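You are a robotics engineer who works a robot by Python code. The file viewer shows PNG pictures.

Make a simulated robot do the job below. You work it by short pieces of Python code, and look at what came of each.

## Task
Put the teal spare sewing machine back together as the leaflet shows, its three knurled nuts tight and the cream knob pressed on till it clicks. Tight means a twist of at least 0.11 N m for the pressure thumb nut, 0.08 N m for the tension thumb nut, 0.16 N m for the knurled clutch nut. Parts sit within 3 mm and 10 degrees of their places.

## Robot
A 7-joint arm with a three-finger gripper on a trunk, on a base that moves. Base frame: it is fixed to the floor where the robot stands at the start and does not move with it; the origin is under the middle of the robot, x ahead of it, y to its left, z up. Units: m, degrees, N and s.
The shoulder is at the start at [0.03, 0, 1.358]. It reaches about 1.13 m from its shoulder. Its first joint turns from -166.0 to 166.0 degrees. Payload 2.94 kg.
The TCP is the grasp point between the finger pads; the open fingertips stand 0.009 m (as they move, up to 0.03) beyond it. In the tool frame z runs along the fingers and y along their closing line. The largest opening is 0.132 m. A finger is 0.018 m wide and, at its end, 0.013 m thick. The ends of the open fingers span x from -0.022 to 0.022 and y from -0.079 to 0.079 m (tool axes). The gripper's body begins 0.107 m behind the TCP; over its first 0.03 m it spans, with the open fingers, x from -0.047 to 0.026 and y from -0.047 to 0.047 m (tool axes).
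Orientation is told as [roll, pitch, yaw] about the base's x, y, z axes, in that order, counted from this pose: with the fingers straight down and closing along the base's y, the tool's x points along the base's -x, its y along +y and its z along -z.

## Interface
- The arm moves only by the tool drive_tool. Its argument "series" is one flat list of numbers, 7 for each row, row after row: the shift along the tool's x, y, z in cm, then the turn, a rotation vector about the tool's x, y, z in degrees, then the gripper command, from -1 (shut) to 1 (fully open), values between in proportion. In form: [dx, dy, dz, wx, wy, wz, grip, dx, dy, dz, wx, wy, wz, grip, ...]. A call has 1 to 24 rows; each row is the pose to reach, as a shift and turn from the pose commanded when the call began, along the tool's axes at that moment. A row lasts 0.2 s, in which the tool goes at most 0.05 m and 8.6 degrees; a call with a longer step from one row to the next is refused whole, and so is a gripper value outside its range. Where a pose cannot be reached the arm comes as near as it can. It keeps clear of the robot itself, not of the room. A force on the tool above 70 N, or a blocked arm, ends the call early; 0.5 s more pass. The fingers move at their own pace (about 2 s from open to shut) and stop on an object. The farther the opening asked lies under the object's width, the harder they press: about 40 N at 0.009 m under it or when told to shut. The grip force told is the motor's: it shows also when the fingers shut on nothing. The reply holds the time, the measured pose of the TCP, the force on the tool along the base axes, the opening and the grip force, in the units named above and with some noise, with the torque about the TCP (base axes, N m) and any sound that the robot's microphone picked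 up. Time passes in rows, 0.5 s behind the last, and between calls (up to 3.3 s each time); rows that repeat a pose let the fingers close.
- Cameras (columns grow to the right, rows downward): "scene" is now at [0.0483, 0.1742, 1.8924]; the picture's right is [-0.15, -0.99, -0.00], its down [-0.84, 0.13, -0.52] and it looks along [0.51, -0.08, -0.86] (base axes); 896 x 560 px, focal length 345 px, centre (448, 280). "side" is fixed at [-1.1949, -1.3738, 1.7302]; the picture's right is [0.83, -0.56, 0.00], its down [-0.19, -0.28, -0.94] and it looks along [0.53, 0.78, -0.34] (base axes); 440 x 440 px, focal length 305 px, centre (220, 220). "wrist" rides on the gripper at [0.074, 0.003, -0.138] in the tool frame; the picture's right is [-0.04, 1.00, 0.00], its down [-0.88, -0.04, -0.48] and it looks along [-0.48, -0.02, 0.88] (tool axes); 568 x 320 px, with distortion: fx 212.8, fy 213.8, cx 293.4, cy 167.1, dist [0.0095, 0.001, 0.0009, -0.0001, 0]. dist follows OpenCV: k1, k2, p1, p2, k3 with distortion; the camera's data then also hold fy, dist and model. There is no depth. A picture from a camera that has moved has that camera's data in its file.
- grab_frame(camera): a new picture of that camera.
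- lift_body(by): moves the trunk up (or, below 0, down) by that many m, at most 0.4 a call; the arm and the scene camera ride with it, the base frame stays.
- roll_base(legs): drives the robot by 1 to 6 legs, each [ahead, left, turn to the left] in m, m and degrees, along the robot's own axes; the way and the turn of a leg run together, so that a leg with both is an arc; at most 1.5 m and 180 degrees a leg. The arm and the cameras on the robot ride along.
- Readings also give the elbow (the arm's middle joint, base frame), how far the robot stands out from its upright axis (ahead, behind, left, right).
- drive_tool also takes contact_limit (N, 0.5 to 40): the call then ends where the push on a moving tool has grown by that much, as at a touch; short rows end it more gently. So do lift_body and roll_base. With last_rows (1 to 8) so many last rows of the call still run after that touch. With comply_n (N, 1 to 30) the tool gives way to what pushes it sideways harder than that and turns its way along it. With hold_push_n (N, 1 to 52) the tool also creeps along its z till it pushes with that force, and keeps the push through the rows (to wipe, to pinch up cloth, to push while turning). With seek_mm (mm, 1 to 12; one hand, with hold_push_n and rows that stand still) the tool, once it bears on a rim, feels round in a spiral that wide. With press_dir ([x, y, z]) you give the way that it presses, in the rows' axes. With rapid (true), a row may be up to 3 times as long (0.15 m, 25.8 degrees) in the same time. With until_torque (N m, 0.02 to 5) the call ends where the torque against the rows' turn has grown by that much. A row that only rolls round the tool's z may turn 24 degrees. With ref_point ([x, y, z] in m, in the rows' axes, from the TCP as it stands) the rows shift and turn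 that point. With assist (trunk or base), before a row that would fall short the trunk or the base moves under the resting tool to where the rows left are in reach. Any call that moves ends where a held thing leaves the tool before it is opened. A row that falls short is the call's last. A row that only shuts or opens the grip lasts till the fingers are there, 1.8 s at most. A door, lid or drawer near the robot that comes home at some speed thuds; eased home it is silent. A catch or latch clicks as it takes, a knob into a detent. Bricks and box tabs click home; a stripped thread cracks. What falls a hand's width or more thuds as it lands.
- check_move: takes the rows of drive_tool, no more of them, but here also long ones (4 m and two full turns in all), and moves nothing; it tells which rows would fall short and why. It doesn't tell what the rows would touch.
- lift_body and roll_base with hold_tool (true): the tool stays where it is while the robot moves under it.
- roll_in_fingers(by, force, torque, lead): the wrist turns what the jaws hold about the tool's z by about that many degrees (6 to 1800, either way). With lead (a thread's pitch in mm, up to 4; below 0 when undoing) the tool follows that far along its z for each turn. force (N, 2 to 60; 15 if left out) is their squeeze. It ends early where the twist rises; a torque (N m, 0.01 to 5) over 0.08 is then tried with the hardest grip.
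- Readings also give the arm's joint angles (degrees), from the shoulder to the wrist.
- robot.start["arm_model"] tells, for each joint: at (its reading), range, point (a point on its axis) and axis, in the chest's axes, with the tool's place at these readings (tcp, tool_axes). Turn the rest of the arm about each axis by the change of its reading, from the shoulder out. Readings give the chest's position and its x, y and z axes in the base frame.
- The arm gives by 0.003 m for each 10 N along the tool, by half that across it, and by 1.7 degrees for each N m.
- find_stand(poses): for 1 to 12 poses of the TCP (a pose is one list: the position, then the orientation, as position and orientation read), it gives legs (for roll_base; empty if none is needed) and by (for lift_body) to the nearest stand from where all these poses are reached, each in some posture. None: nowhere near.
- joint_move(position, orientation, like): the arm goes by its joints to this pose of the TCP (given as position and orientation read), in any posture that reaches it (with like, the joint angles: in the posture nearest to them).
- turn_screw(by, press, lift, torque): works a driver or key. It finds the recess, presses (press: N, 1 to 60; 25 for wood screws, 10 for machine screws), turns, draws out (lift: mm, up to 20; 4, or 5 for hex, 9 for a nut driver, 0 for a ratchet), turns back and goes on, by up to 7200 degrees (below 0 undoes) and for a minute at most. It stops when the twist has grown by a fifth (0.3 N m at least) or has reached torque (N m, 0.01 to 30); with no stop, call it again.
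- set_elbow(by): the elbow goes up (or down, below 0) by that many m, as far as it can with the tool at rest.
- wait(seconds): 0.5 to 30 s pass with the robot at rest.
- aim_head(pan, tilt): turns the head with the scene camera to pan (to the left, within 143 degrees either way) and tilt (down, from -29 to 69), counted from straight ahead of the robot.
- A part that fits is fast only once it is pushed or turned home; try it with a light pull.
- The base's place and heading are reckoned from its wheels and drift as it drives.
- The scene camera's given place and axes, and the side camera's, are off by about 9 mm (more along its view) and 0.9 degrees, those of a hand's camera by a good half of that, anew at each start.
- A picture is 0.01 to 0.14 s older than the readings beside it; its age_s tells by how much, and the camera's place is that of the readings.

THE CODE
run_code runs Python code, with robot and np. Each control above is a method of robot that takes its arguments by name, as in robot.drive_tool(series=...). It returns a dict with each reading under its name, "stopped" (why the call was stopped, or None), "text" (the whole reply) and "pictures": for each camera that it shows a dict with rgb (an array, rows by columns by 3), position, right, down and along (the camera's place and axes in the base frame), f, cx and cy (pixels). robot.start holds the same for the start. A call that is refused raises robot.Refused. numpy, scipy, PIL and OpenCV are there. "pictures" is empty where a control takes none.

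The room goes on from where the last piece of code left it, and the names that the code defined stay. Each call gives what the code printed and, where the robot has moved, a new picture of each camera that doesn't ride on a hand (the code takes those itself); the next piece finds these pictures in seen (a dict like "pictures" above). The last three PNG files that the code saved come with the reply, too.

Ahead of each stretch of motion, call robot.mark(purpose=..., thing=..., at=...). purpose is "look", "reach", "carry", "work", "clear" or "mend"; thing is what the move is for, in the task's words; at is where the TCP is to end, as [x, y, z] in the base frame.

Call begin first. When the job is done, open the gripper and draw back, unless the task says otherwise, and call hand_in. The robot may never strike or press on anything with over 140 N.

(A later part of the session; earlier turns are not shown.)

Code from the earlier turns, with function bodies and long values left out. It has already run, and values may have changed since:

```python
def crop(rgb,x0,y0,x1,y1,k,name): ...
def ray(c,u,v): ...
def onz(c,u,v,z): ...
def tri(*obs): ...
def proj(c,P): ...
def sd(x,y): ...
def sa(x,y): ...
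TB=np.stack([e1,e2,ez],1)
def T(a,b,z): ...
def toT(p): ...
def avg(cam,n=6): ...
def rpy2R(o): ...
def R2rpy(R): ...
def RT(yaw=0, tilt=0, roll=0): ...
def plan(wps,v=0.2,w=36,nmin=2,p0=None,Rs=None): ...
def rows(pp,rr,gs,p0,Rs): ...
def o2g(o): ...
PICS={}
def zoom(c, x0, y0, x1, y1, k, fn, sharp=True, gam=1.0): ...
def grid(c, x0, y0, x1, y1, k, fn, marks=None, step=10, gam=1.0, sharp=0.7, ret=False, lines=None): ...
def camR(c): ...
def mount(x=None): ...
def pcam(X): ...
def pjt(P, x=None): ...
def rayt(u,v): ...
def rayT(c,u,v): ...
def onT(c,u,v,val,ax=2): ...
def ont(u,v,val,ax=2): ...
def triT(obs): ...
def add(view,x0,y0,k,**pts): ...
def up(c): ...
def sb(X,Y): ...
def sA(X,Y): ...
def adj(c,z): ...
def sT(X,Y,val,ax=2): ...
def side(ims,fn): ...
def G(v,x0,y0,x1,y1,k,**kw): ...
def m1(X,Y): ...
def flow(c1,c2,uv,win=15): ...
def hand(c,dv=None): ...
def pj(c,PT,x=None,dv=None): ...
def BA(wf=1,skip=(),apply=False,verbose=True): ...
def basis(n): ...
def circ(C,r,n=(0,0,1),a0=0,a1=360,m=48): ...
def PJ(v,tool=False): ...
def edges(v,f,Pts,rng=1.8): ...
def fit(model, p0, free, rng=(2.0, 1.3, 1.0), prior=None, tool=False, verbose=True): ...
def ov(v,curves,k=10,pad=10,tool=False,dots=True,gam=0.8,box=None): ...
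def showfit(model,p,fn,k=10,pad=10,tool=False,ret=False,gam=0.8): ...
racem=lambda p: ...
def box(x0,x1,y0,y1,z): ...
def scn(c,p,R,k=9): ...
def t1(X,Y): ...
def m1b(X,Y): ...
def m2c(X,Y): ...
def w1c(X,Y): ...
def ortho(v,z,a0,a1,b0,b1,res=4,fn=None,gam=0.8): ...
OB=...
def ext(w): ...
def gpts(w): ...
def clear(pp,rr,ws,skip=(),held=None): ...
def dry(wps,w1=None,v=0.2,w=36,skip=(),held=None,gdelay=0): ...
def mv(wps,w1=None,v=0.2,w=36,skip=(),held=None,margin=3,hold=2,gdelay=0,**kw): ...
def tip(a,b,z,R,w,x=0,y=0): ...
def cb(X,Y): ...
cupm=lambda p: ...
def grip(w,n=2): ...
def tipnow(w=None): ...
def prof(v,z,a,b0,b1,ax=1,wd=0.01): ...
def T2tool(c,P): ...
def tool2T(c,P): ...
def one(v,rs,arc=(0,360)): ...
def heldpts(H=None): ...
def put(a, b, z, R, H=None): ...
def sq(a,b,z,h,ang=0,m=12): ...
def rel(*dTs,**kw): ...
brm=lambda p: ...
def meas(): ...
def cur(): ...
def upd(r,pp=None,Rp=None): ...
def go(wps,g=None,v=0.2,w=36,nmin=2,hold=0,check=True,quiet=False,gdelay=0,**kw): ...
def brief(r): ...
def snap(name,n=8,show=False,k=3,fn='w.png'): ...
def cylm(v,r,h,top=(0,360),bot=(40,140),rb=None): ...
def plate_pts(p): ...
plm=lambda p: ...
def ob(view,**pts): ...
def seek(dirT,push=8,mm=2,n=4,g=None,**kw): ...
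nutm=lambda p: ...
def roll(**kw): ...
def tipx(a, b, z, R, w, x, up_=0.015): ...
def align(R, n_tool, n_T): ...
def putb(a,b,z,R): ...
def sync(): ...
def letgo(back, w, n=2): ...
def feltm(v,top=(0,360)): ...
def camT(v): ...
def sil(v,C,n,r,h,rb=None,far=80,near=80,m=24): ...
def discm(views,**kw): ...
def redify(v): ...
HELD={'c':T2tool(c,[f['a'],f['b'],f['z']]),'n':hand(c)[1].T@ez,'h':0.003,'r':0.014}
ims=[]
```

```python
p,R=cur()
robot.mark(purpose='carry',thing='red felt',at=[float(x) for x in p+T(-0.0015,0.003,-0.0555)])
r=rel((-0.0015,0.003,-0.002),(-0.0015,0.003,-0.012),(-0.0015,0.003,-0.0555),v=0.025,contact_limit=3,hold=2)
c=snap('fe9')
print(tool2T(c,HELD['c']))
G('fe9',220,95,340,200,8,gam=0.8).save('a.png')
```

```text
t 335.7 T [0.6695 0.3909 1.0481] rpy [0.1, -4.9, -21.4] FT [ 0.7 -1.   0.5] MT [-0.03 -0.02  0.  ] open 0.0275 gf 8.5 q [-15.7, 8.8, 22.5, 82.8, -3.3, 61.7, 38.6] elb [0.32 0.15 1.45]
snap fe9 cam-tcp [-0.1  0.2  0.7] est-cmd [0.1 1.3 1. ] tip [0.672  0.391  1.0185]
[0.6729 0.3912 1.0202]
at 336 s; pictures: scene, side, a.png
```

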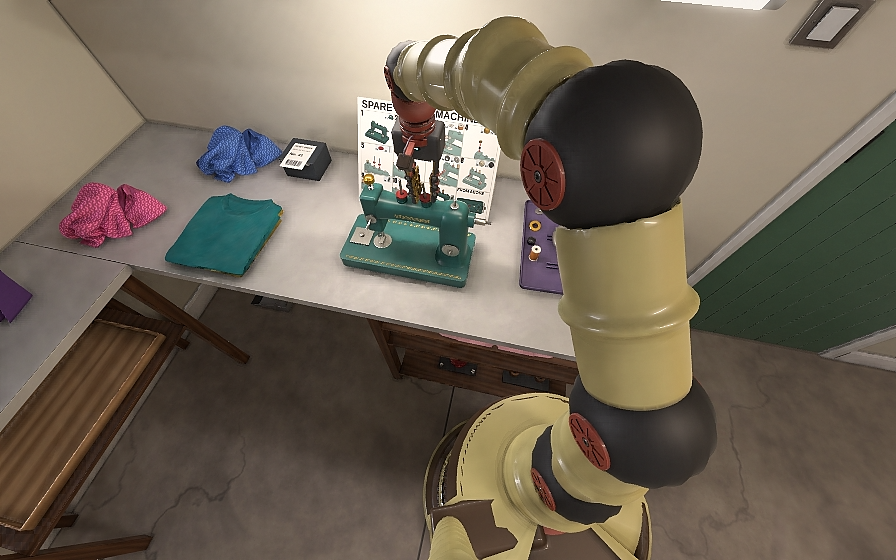

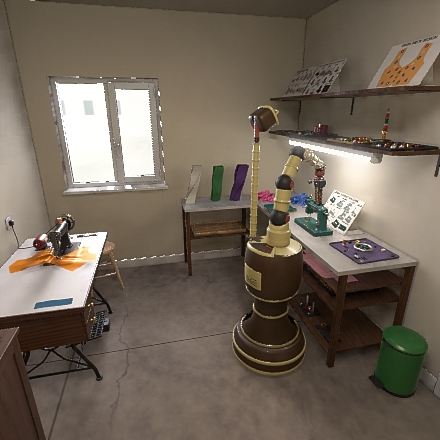

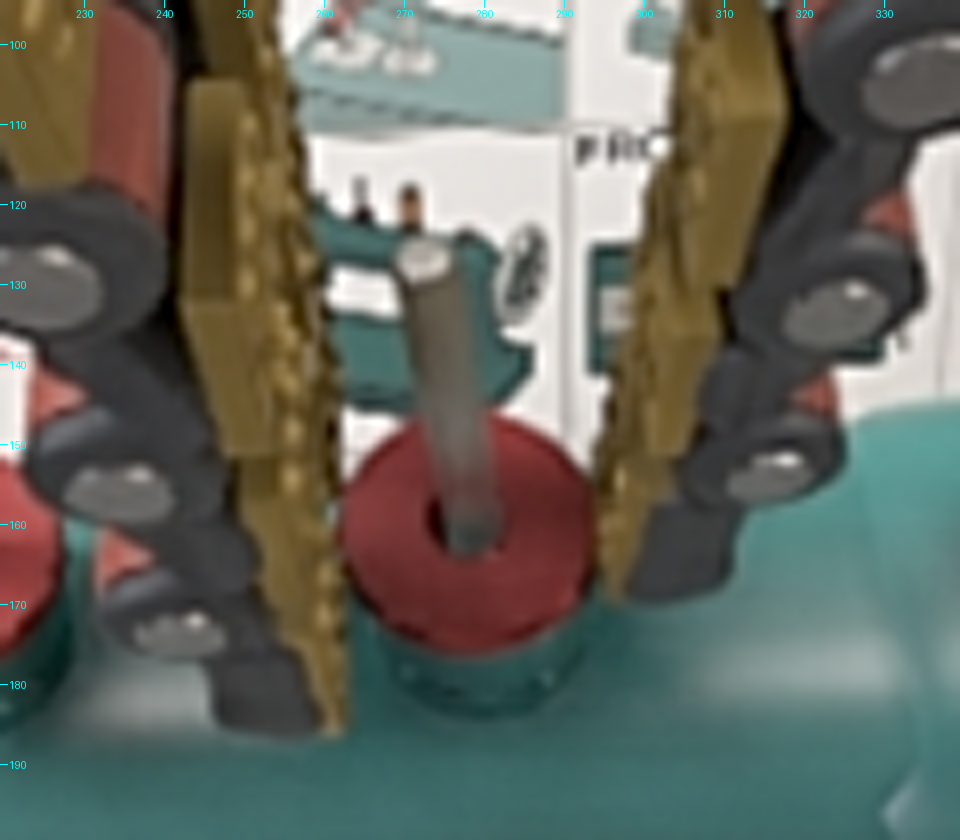

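```python
sp=np.array([0.7358,0.095,0.8239])
best=[]
for v,c in PICS.items():
    try:
        uv=pj(c,sp[None])[0]; d=np.linalg.norm(camT(v)-sp)
        if 20<uv[0]<548 and 20<uv[1]<300: best.append((d,v,uv))
    except Exception as e: pass
best.sort(key=lambda t:t[0]); print([(round(d,3),v,uv.round()) for d,v,uv in best[:10]])
ims=[ov(v,[circ(sp,0.015),circ(sp-[0,0,0.0415],0.015)],k=6,pad=10) for d,v,uv in best[:4]]
print([i.size for i in ims]); side(ims,'a.png')
```

```text
[(np.float64(0.154), 'cup3', array([168., 186.])), (np.float64(0.155), 'cup2', array([166., 188.])), (np.float64(0.179), 'cup1', array([187., 206.])), (np.float64(0.207), 'sp2', array([282.,  89.])), (np.float64(0.226), 'sp1', array([282., 112.])), (np.float64(0.233), 'pin3', array([161., 108.])), (np.float64(0.233), 'pin2', array([161., 108.])), (np.float64(0.253), 'pin4', array([175., 128.])), (np.float64(0.263), 'pin1', array([177., 130.])), (np.float64(0.266), 'tray1', array([166., 204.]))]
[(510, 492), (510, 492), (438, 432), (312, 432)]
at 336 s; pictures: a.png
```

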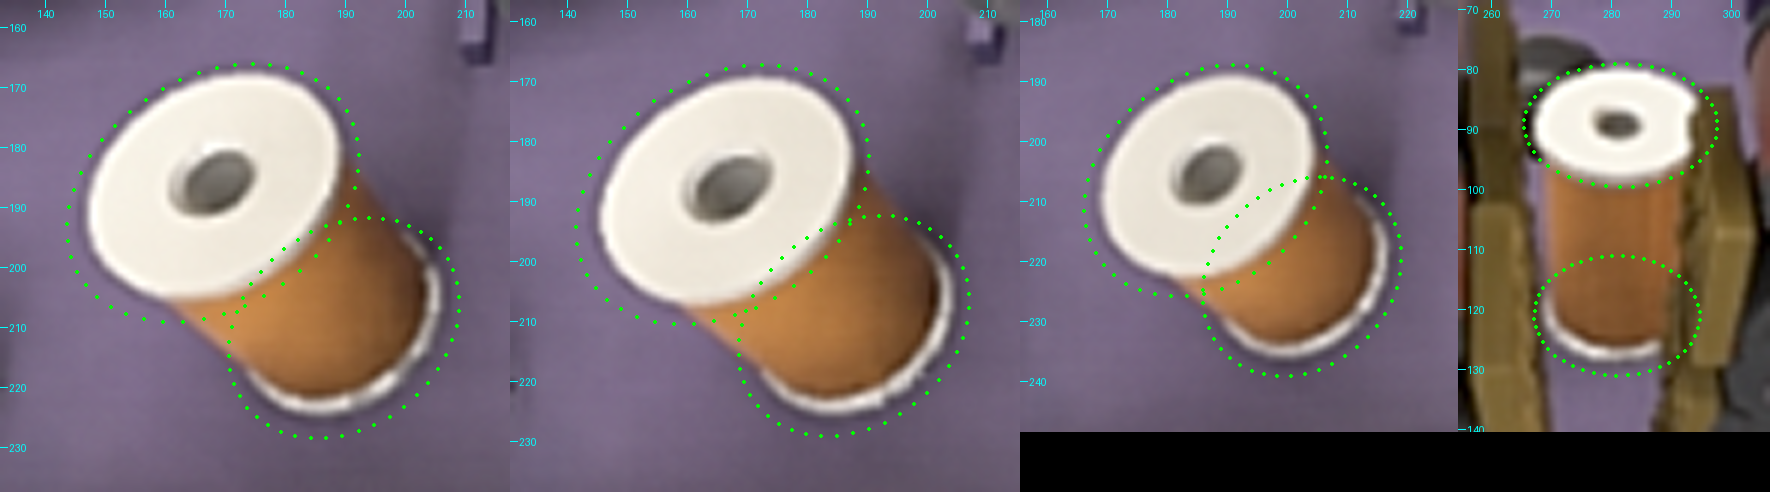

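```python
vs=['cup3','cup2','cup1','sp2','sp1','pin2']
def spm(p):
    out=[]
    for v in vs:
        C=np.array([p['a'],p['b'],p['z']])
        out+=sil(v,C,[0,0,1],p['ro'],p['h'],far=85,near=55)
    return out
ps=fit(spm,dict(a=0.7358,b=0.095,z=0.8239,ro=0.0128,h=0.040),['a','b','z','ro','h'],rng=(1.5,1.2,1.0))
ims=showfit(spm,ps,None,k=6,ret=True); side(ims[:4],'a.png')
```

```text
{'a': 0.7353, 'b': 0.095, 'z': 0.825, 'ro': 0.0128, 'h': 0.0403} rms px 0.32
at 336 s; pictures: a.png
```

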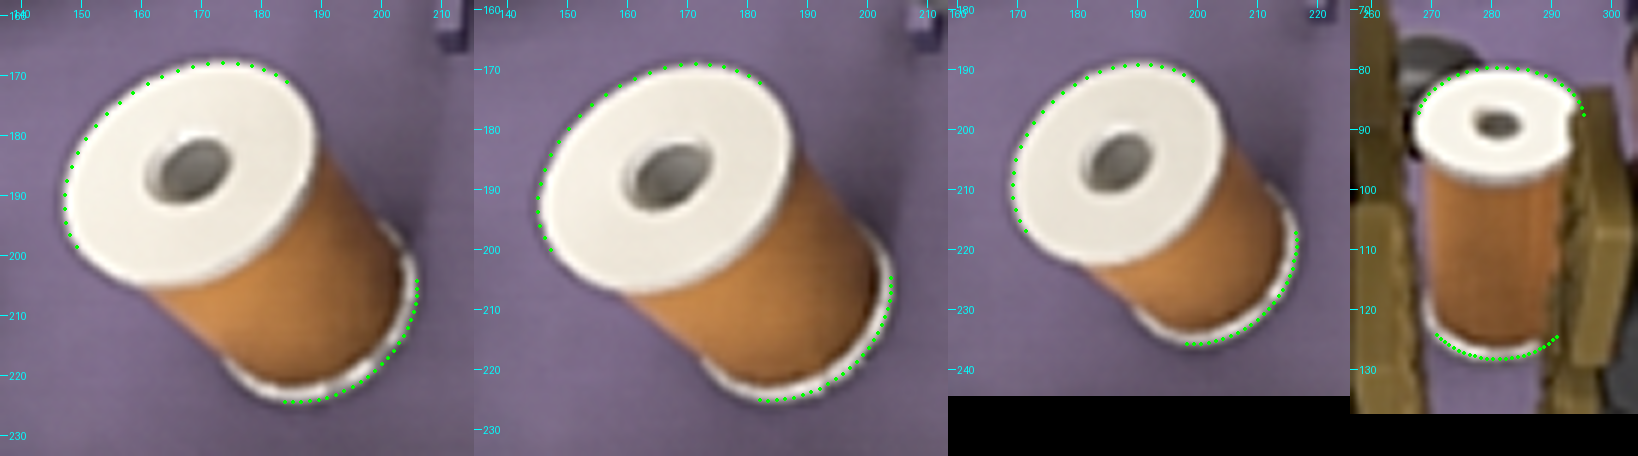

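```python
robot.mark(purpose='clear',thing='red felt',at=[float(x) for x in cur()[0]+T(0,-0.002,-0.002)])
letgo((0,-0.002,-0.002),0.040,n=2)
OB['stud']=(0.60,0.64,0.521,0.529,0.943,0.952)
OB['spool']=(0.7225,0.748,0.082,0.108,0.78,0.825)
OB['pin2']=(0.669,0.677,0.386,0.396,1.0,1.066); OB['pin1']=(0.666,0.676,0.443,0.452,1.0,1.066)
Rs_=RT(0,5)
gp=tipx(0.7353,0.095,0.799,Rs_,0.040,0,up_=0.022)
hov=gp+T(-0.001,0,0.034)
robot.mark(purpose='reach',thing='orange spool',at=[float(x) for x in gp])
p,R=cur()
wps=[(p+T(-0.012,0,0.014),R),(T(0.625,0.385,1.08),R),(T(0.605,0.30,1.075),R),(T(0.615,0.17,1.01),R),(T(0.70,0.10,0.91),Rs_),(hov,Rs_)]
r=mv(wps,w1=0.040,v=0.2,margin=2)
c=snap('so1',show=True)
```

```text
t 337.0 T [0.6691 0.3899 1.0463] rpy [-0.1, -4.9, -21.2] FT [ 0.2 -0.2  0.1] MT [-0.02 -0.02  0.03] open 0.0398 gf 0.2 q [-15.6, 8.8, 22.7, 82.9, -3.4, 61.5, 38.5] elb [0.33 0.15 1.45]
clearance mm {'arm': 7.4, 'spool': 10.0, 'pin1': 11.2, 'pin2': 13.6, 'pillar': 15.9}
t 341.1 T [0.7344 0.0935 0.8603] rpy [0.0, -4.9, -21.2] FT [ 0.3  0.1 -0.2] MT [-0.01 -0.03 -0.02] open 0.0398 gf 0.1 q [15.5, 9.5, 35.1, 93.4, -0.8, 36.9, 6.5] elb [0.4  0.06 1.41]
snap so1 cam-tcp [ 0.4 -0.2  0.4] est-cmd [ 0.6 -0.9 -0.9] tip [0.7371 0.0934 0.8312]
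at 341 s; pictures: scene, side, w.png
```

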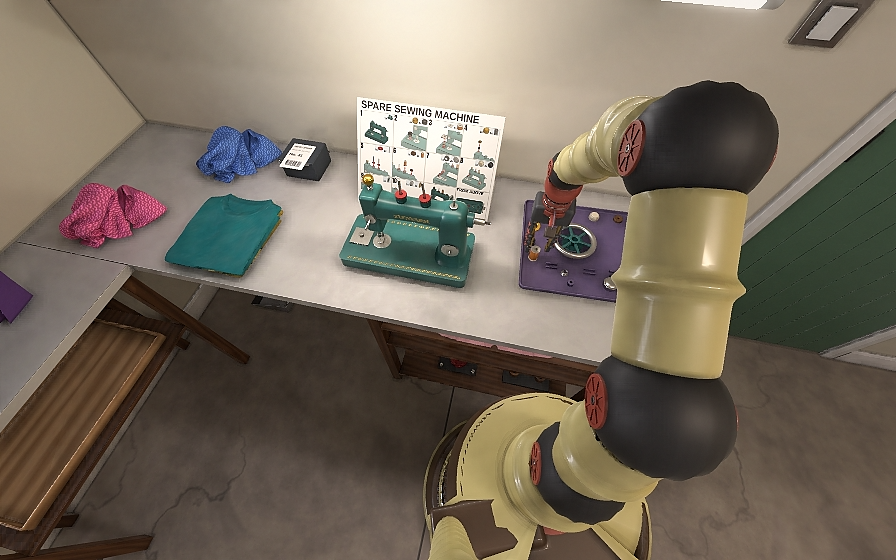

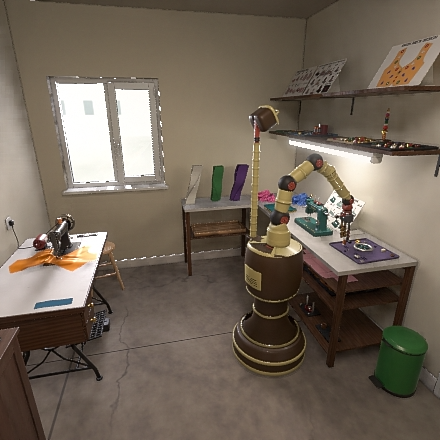

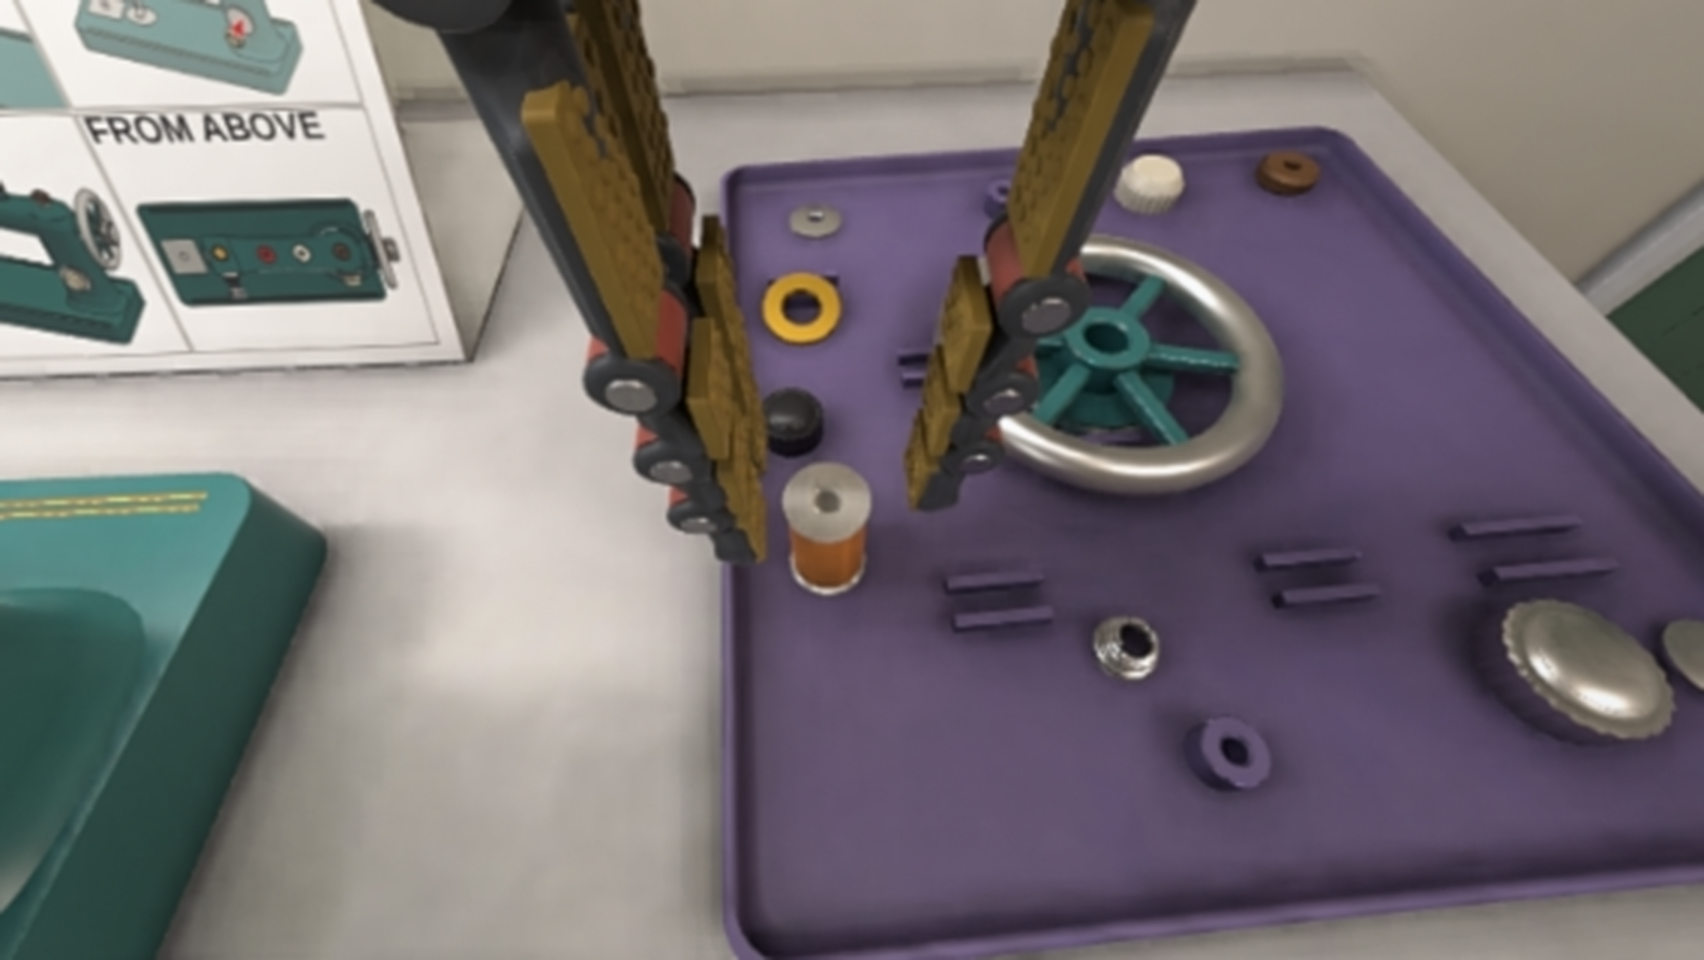

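```python
vs=['so1']
p1=fit(spm,dict(ps),['a','b'],rng=(2.5,1.5,1.0))
showfit(spm,p1,'a.png',k=10)
gp=tipx(p1['a'],p1['b'],0.800,Rs_,0.026,0,up_=0.022)
print(toT(gp),toT(cur()[0]))
assert abs(p1['a']-0.7353)<0.003 and abs(p1['b']-0.095)<0.003
r=go([(gp+T(0,0,0.015),Rs_),(gp,Rs_)],v=0.06,hold=2,check=False,contact_limit=4)
c=snap('so2')
```

```text
{'a': 0.7356, 'b': 0.096, 'z': 0.825, 'ro': 0.0128, 'h': 0.0403} rms px 0.13
[0.7349 0.096  0.83  ] [0.7346 0.0934 0.8605]
t 343.0 T [0.7341 0.0956 0.8309] rpy [0.0, -4.9, -21.2] FT [-0.1 -0.  -0.1] MT [-0.01  0.02 -0.01] open 0.0398 gf 0.1 q [15.1, 11.6, 36.6, 93.0, -0.9, 33.7, 7.1] elb [0.41 0.06 1.4 ]
snap so2 cam-tcp [-0.5  1.6  1.1] est-cmd [-0.7  0.6  1. ] tip [0.7364 0.0965 0.8021]
at 343 s; pictures: scene, side, a.png
```

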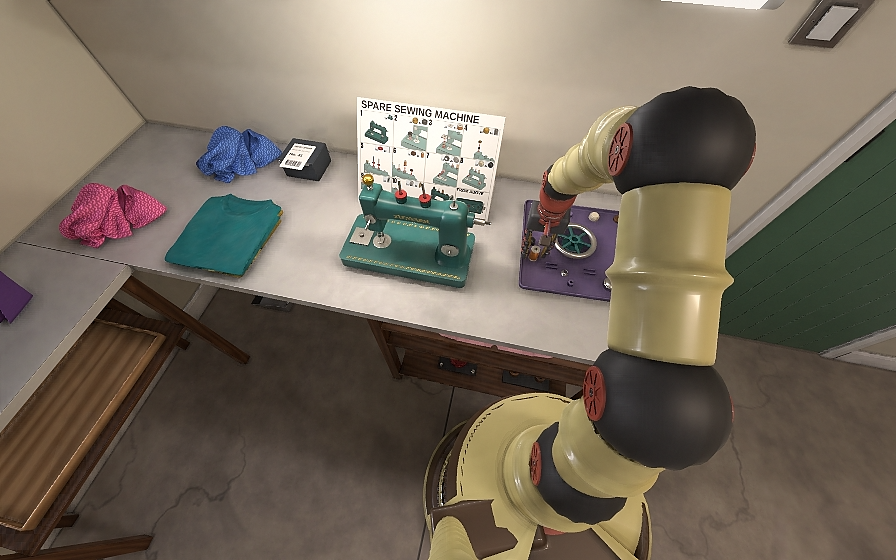

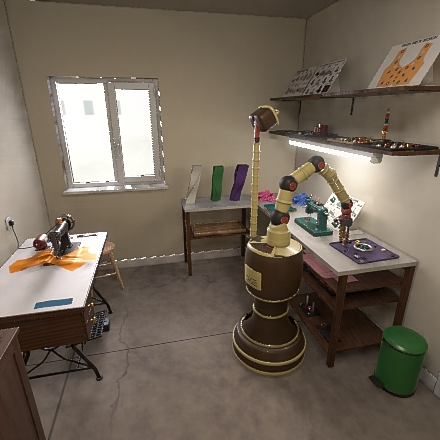

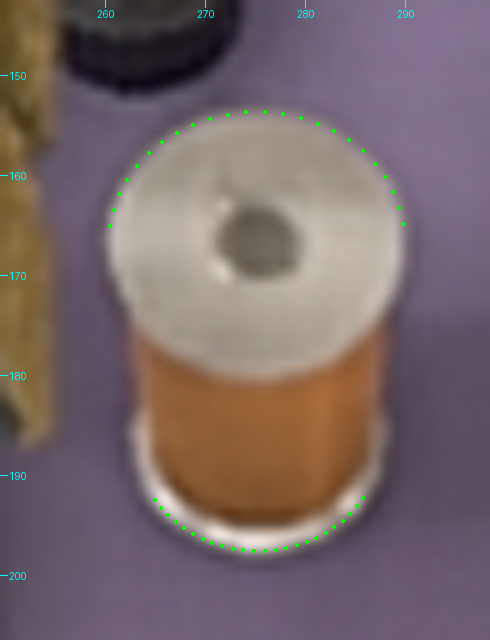

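```python
vs=['so2']
p2=fit(spm,dict(p1),['a','b'],rng=(2.5,1.5,1.0))
print(T2tool(PICS['so2'],[p2['a'],p2['b'],p2['z']]))
r=grip(0.0225,n=2)
c=snap('so3')
vs=['so3']
def spm2(p):
    out=[]
    for v in vs:
        C=np.array([p['a'],p['b'],p['z']])
        out+=sil(v,C,[p['na'],p['nb'],1],p['ro'],p['h'],far=55,near=55)
    return out
p3=fit(spm2,dict(p2,na=0,nb=0),['a','b','na','nb'],rng=(2.5,1.5,1.0),prior={'na':0.2,'nb':0.2})
side([ov('so3',[P for _,P in spm2(p3)],k=10,pad=18),ov('so2',[P for _,P in spm2(p3)],k=10,pad=18)],'a.png')
```

```text
{'a': 0.7357, 'b': 0.0953, 'z': 0.825, 'ro': 0.0128, 'h': 0.0403} rms px 0.2
[-0.0013 -0.0011  0.0065]
t 344.0 T [0.734  0.0957 0.8314] rpy [0.0, -4.9, -21.2] FT [0.1 0.  0.1] MT [-0.01 -0.    0.01] open 0.0248 gf 7.4 q [15.0, 11.6, 36.6, 93.0, -0.9, 33.8, 7.1] elb [0.41 0.06 1.4 ]
snap so3 cam-tcp [-0.5  1.5  1. ] est-cmd [-0.1  0.   0.5] tip [0.7363 0.0965 0.8019]
{'a': 0.7353, 'b': 0.0973, 'z': 0.825, 'ro': 0.0128, 'h': 0.0403, 'na': -0.0582, 'nb': 0.0409} rms px 0.29
at 344 s; pictures: scene, side, a.png
```

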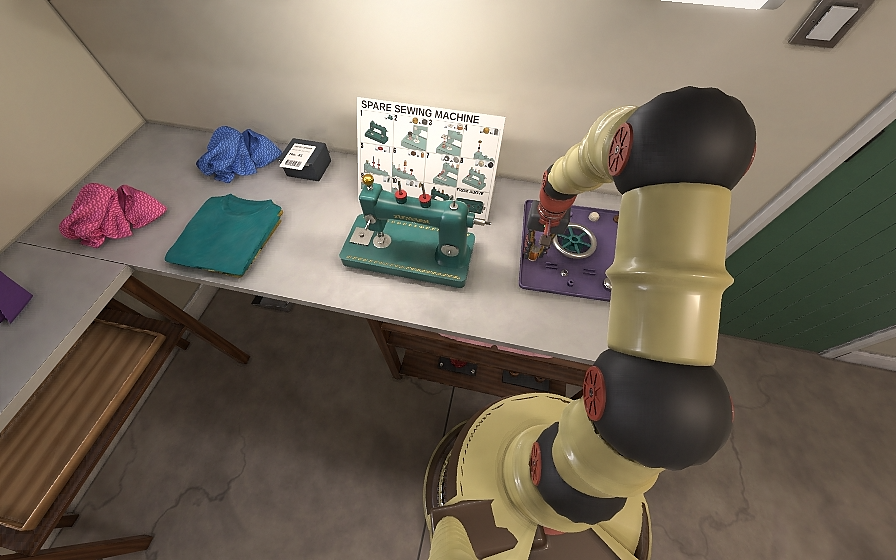

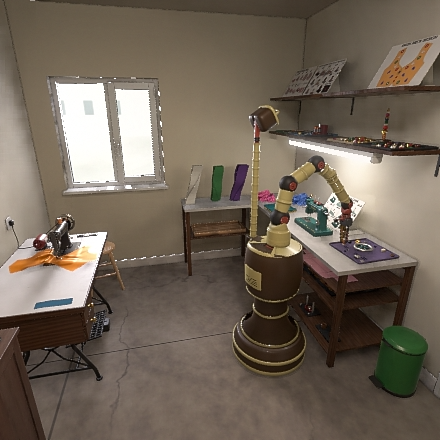

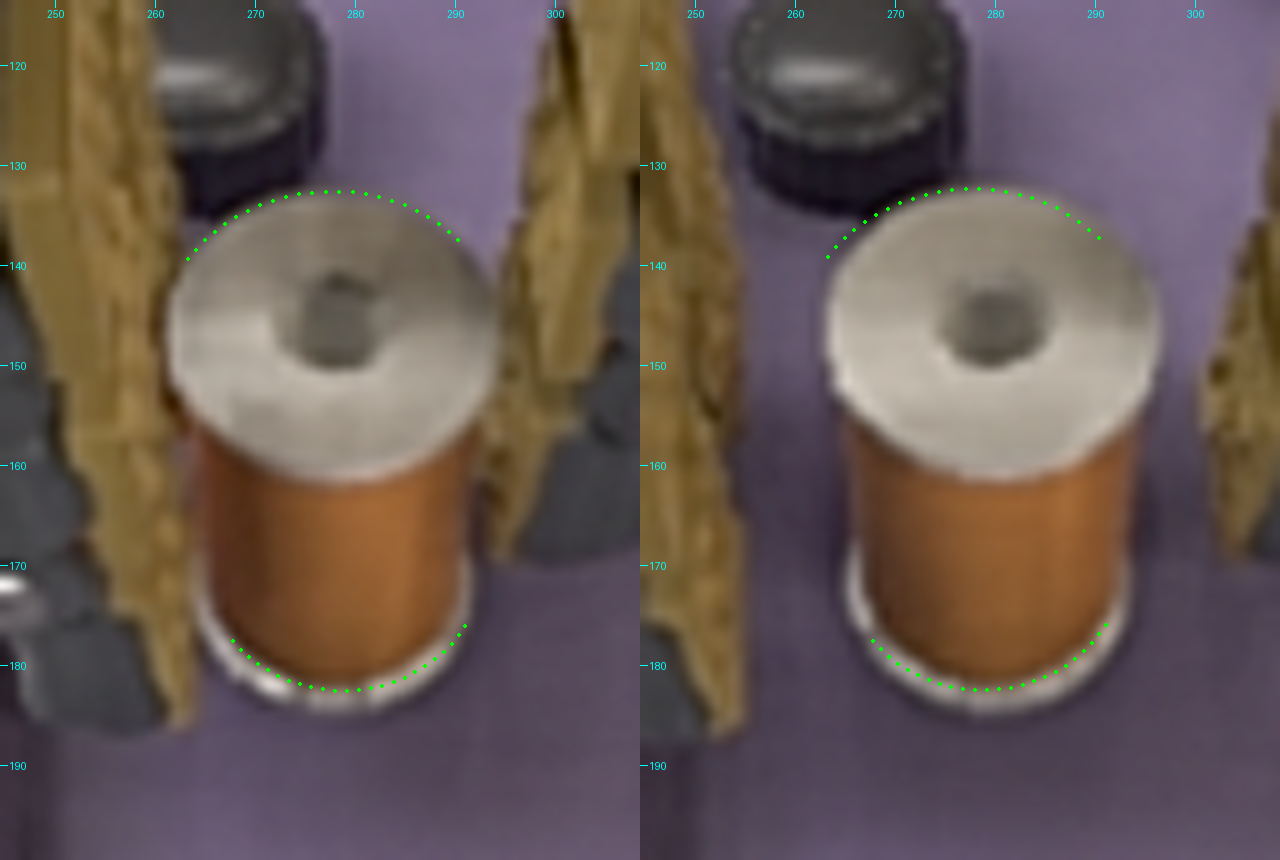

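```python
c=PICS['so3']
p3=fit(spm2,dict(p2,a=0.7353,b=0.0969,na=0,nb=0),['a','b','na','nb'],rng=(1.0,0.8),prior={'na':0.1,'nb':0.1})
n3=np.array([p3['na'],p3['nb'],1]); n3/=np.linalg.norm(n3)
HELD={'c':T2tool(c,[p3['a'],p3['b'],p3['z']]),'n':hand(c)[1].T@T(*n3),'h':0.041,'r':0.0128}
HELD['b']=HELD['c']-HELD['n']*0.041; print(HELD)
del OB['spool']
Rf=RT(0,5)
hov=putb(0.6727,0.3895,1.0642+0.005,Rf)
robot.mark(purpose='carry',thing='orange spool',at=[float(x) for x in hov-T(0,0,0.051)])
p,R=cur()
print(dry([(hov,Rf)],held=heldpts()) if 0 else clear([hov],[Rf],[0.025],(),heldpts()))
wps=[(p+T(-0.003,0,0.04),R),(T(0.69,0.11,0.94),R),(T(0.62,0.19,1.04),Rf),(T(0.635,0.28,1.112),Rf),(hov+T(-0.008,-0.055,0.002),Rf)]
r=mv(wps,held=heldpts(),v=0.2,margin=2)
c=snap('so4',show=True)
```

```text
{'a': 0.7359, 'b': 0.0971, 'z': 0.825, 'ro': 0.0128, 'h': 0.0403, 'na': 0.0067, 'nb': 0.0132} rms px 0.13
{'c': array([-0.0016,  0.0007,  0.007 ]), 'n': array([-0.0906,  0.0154, -0.9958]), 'h': 0.041, 'r': 0.0128, 'b': array([0.0021, 0.0001, 0.0478])}
{'pin2': 5.9, 'lamp': 13.0}
clearance mm {'table': 15.3, 'lamp': 21.0, 'wheel': 24.5}
t 347.7 T [0.6612 0.334  1.1188] rpy [-0.1, -4.9, -21.2] FT [-0.   0.1  0.1] MT [-0.04  0.01  0.  ] open 0.0248 gf 7.1 q [-11.4, 2.9, 19.7, 84.6, -2.8, 68.5, 33.7] elb [0.29 0.11 1.47]
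snap so4 cam-tcp [-0.5 -0.8  1.2] est-cmd [-0.9 -0.6  0.5] tip [0.6635 0.3336 1.0894]
at 348 s; pictures: scene, side, w.png
```

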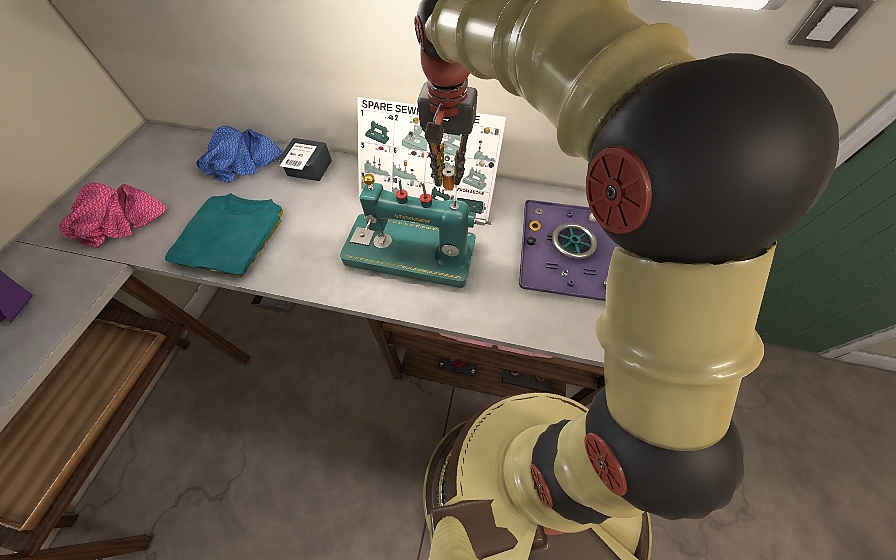

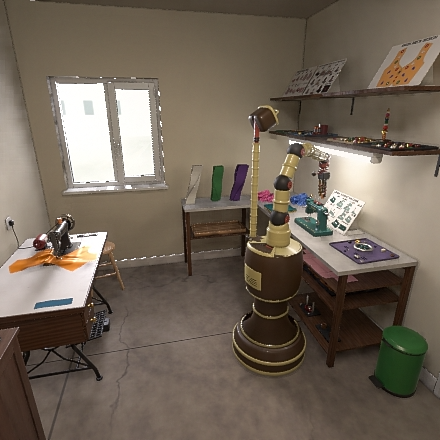

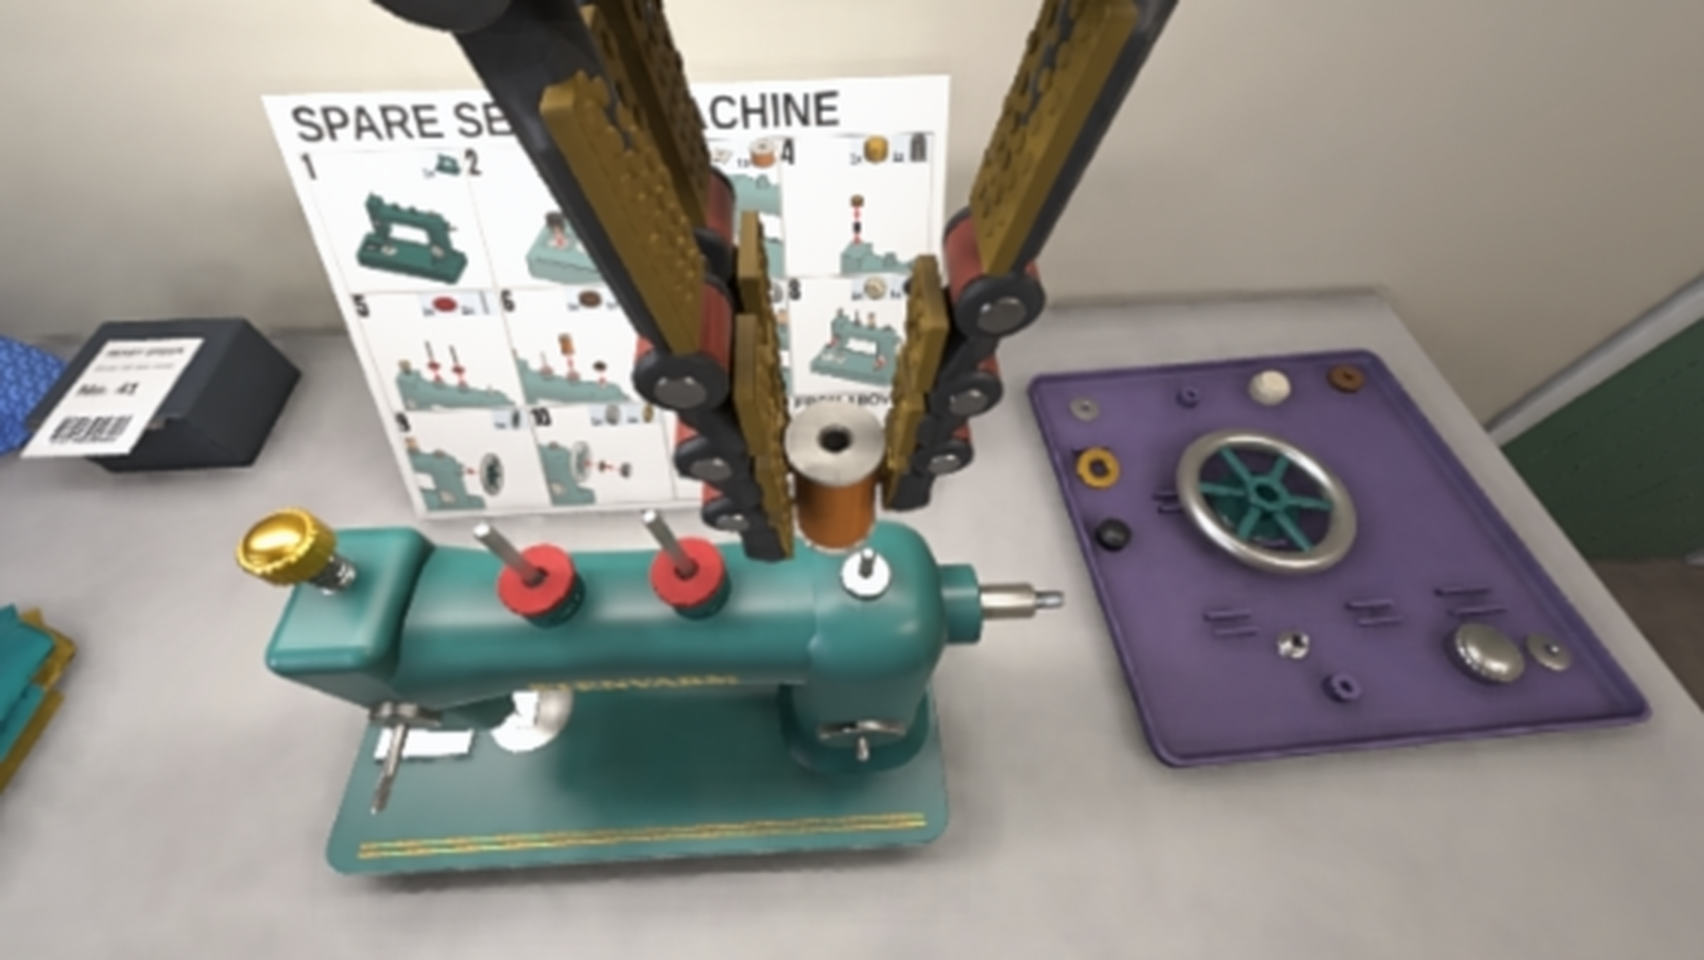

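```python
c=PICS['so4']
cT=tool2T(c,HELD['c']); nT=hand(c)[1]@HELD['n']@TB; print(cT,nT,tool2T(c,HELD['b']))
cur_=[circ(cT,0.0128,nT),circ(cT-nT*0.0403,0.0128,nT),circ([0.6727,0.3892,1.0177],0.0138),circ([0.6727,0.4491,1.0177],0.0138),circ([0.6696,0.4468,1.0635],0.00275,m=12),circ([0.6727,0.3895,1.0642],0.00275,m=12),circ([0.6728,0.3214,1.0259],0.003,m=12)]
a=ov('so4',cur_,k=10,box=(150,125,310,210)); a.save('a.png')
print(onT(PICS['fe9'],272.4,126.4,1.0638))
```

```text
[0.6632 0.3343 1.1125] [0.0063 0.0165 0.9998] [0.6629 0.3337 1.0715]
[0.6722 0.3953 1.0638]
at 348 s; pictures: a.png
```

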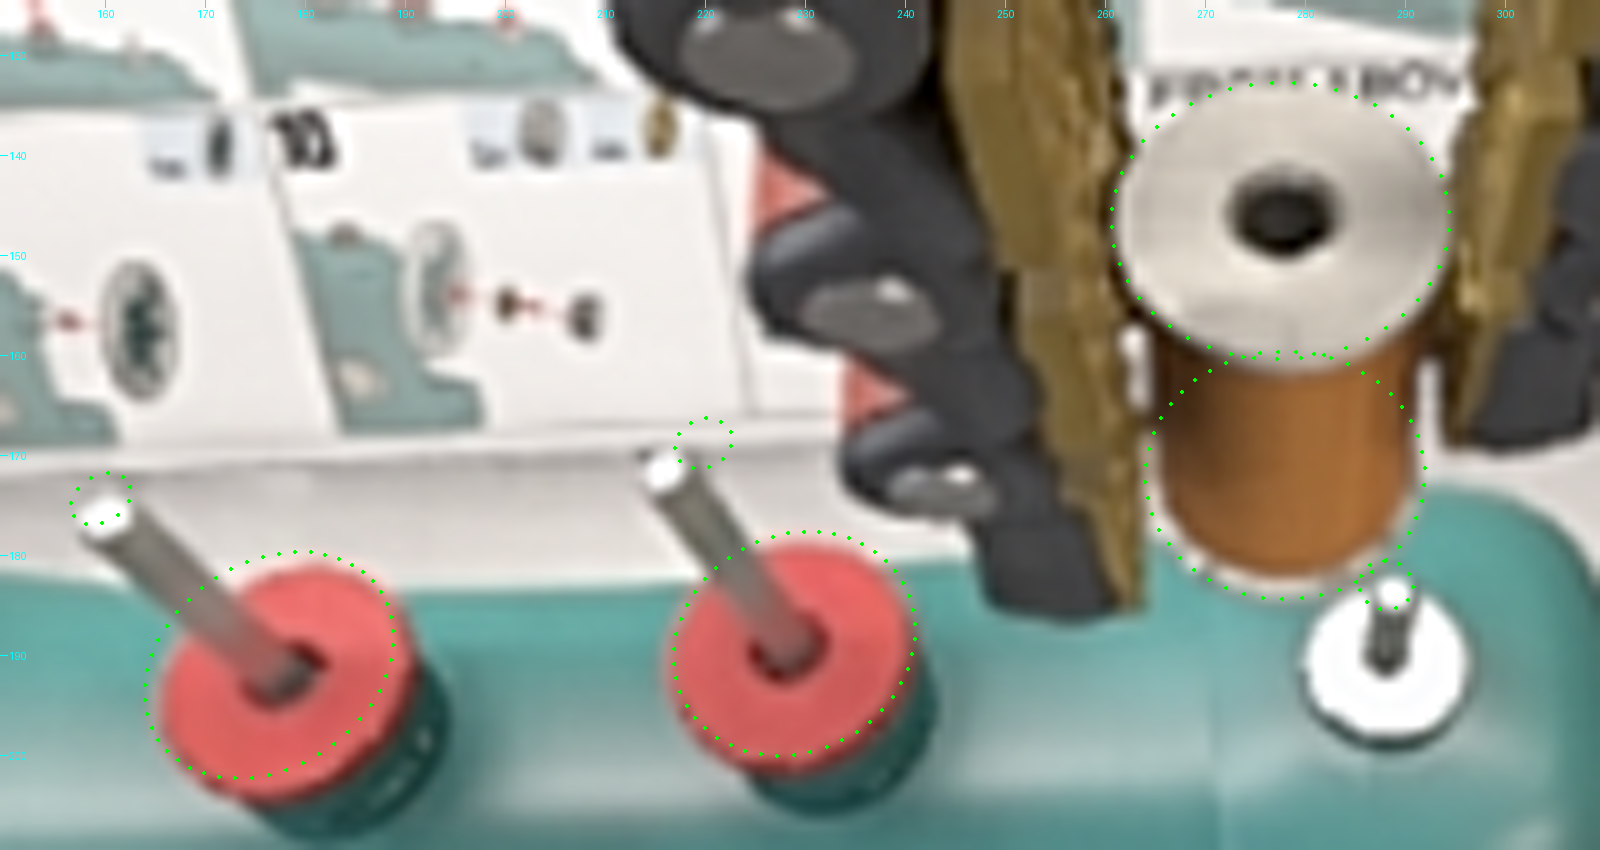

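```python
pt=onT(c,215.8,171.5,1.0638); print(pt)
hov=putb(pt[0],pt[1],1.0638+0.004,Rf)
r=go([(hov+T(0,-0.01,0.002),Rf),(hov,Rf)],v=0.08,hold=3,check=False)
c=snap('so5')
print('bottom',tool2T(c,HELD['b']))
cur_=[circ([0.6727,0.3892,1.0177],0.0138),circ([0.6727,0.4491,1.0177],0.0138),circ([0.6696,0.4468,1.0635],0.00275,m=12),circ(pt,0.00275,m=12),circ([0.6728,0.3214,1.0259],0.003,m=12)]
a=ov('so5',cur_,k=10,box=(200,125,360,215)); a.save('a.png')
```

```text
[0.6702 0.3932 1.0638]
t 349.4 T [0.6692 0.3946 1.113 ] rpy [-0.1, -4.9, -21.2] FT [-0.   0.1 -0.1] MT [-0.01 -0.03  0.  ] open 0.0248 gf 7.6 q [-16.0, 8.9, 18.6, 78.7, -3.2, 69.7, 38.4] elb [0.32 0.14 1.46]
snap so5 cam-tcp [-0.5 -0.6 -0.5] est-cmd [-0.3 -0.3 -0.3] tip [0.6714 0.3943 1.0827]
bottom [0.6708 0.3943 1.0649]
at 349 s; pictures: scene, side, a.png
```

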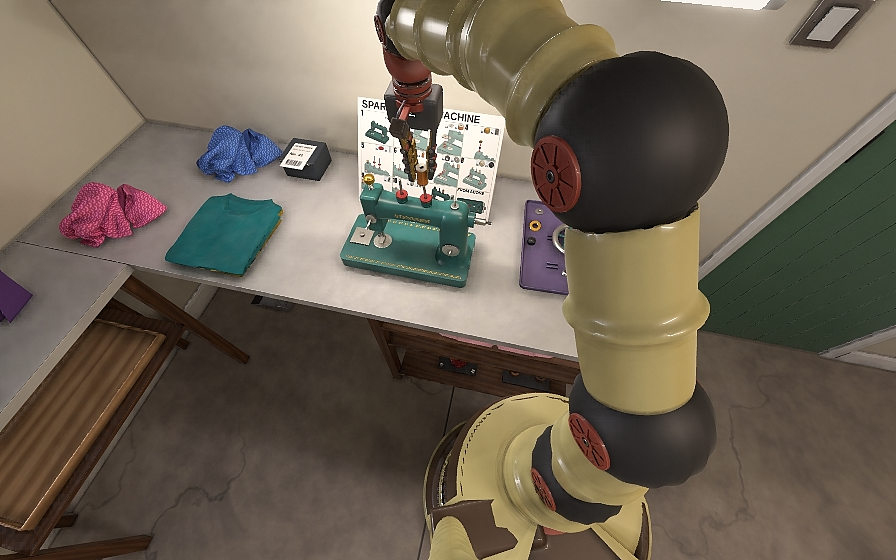

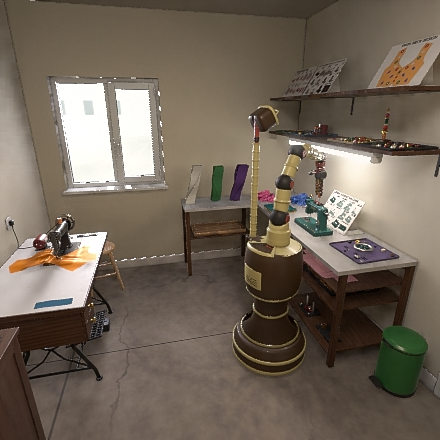

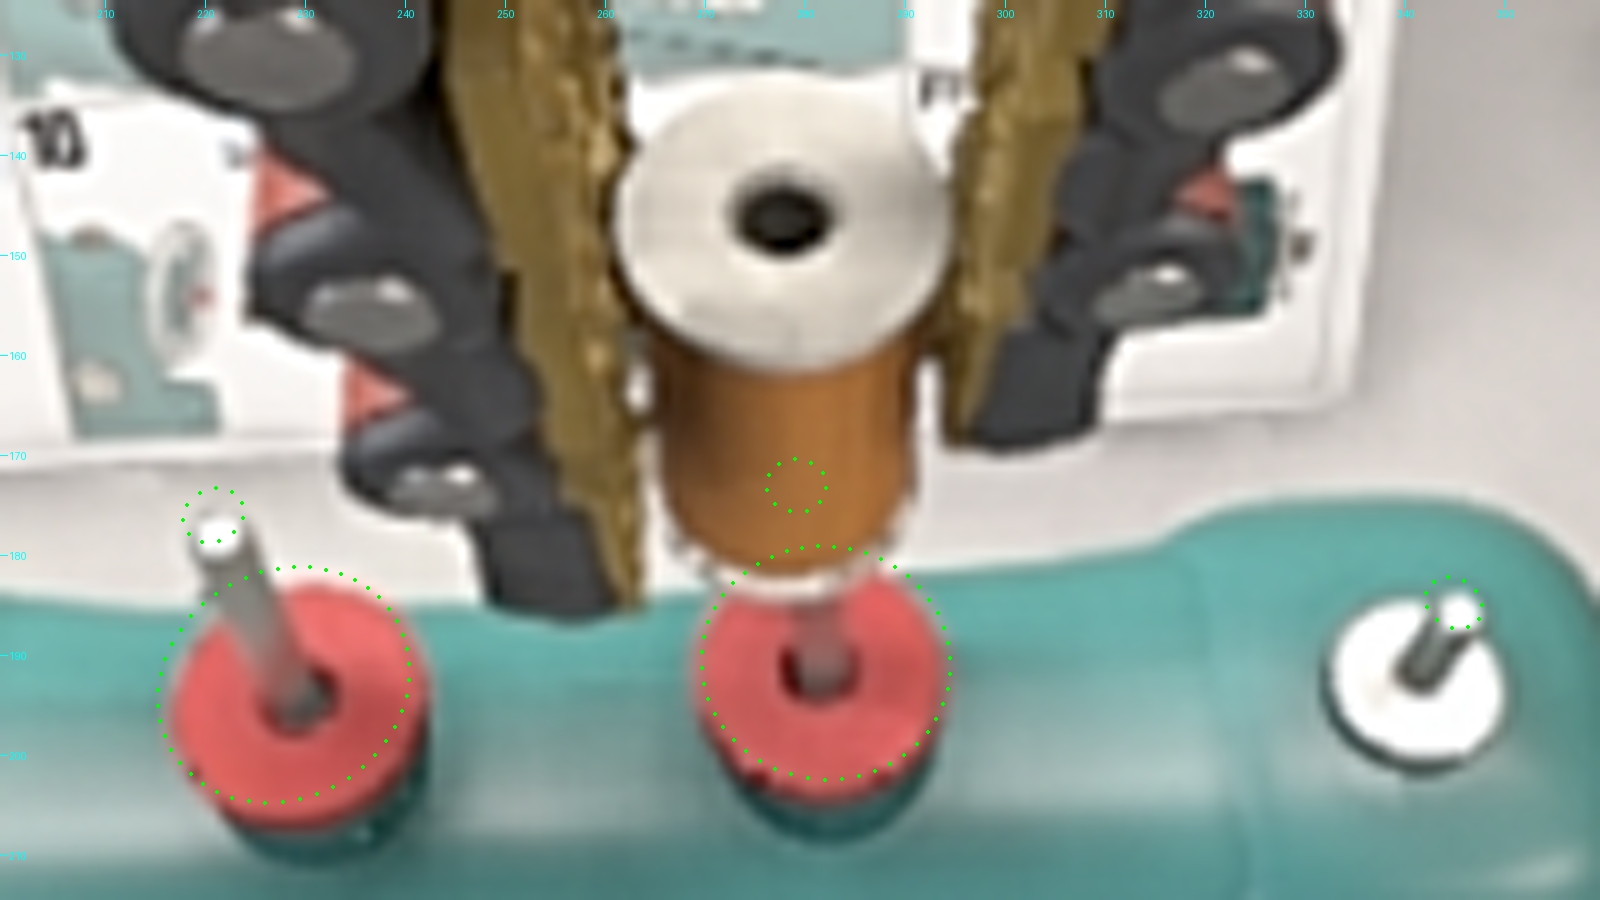

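```python
r=rel((-0.001,-0.0018,-0.0005),(-0.001,-0.0022,-0.010),(0.0,-0.004,-0.025),(0.001,-0.0052,-0.0478),v=0.025,contact_limit=3,hold=2)
c=snap('so6')
print('bottom',tool2T(c,HELD['b']))
a=ov('so6',[circ([0.6727,0.3892,1.0177],0.0138)],k=10,box=(220,115,340,215)); a.save('a.png')
```

```text
t 352.5 T [0.6703 0.3894 1.0687] rpy [-0.1, -4.9, -21.2] FT [ 0.9  0.4 -0.3] MT [-0.02  0.   -0.02] open 0.0248 gf 6.9 q [-15.6, 8.6, 21.3, 81.8, -3.3, 64.2, 38.3] elb [0.32 0.15 1.45]
   >> stopped in row 12: the force on the tool changed by as much as was asked; the commanded pose now lies on the row's line, as far along as the tool got
snap so6 cam-tcp [ 0.2 -0.2 -0.6] est-cmd [ 0.1 -0.1 -0.3] tip [0.6729 0.3893 1.0384]
bottom [0.6723 0.3893 1.0206]
at 352 s; pictures: scene, side, a.png
```

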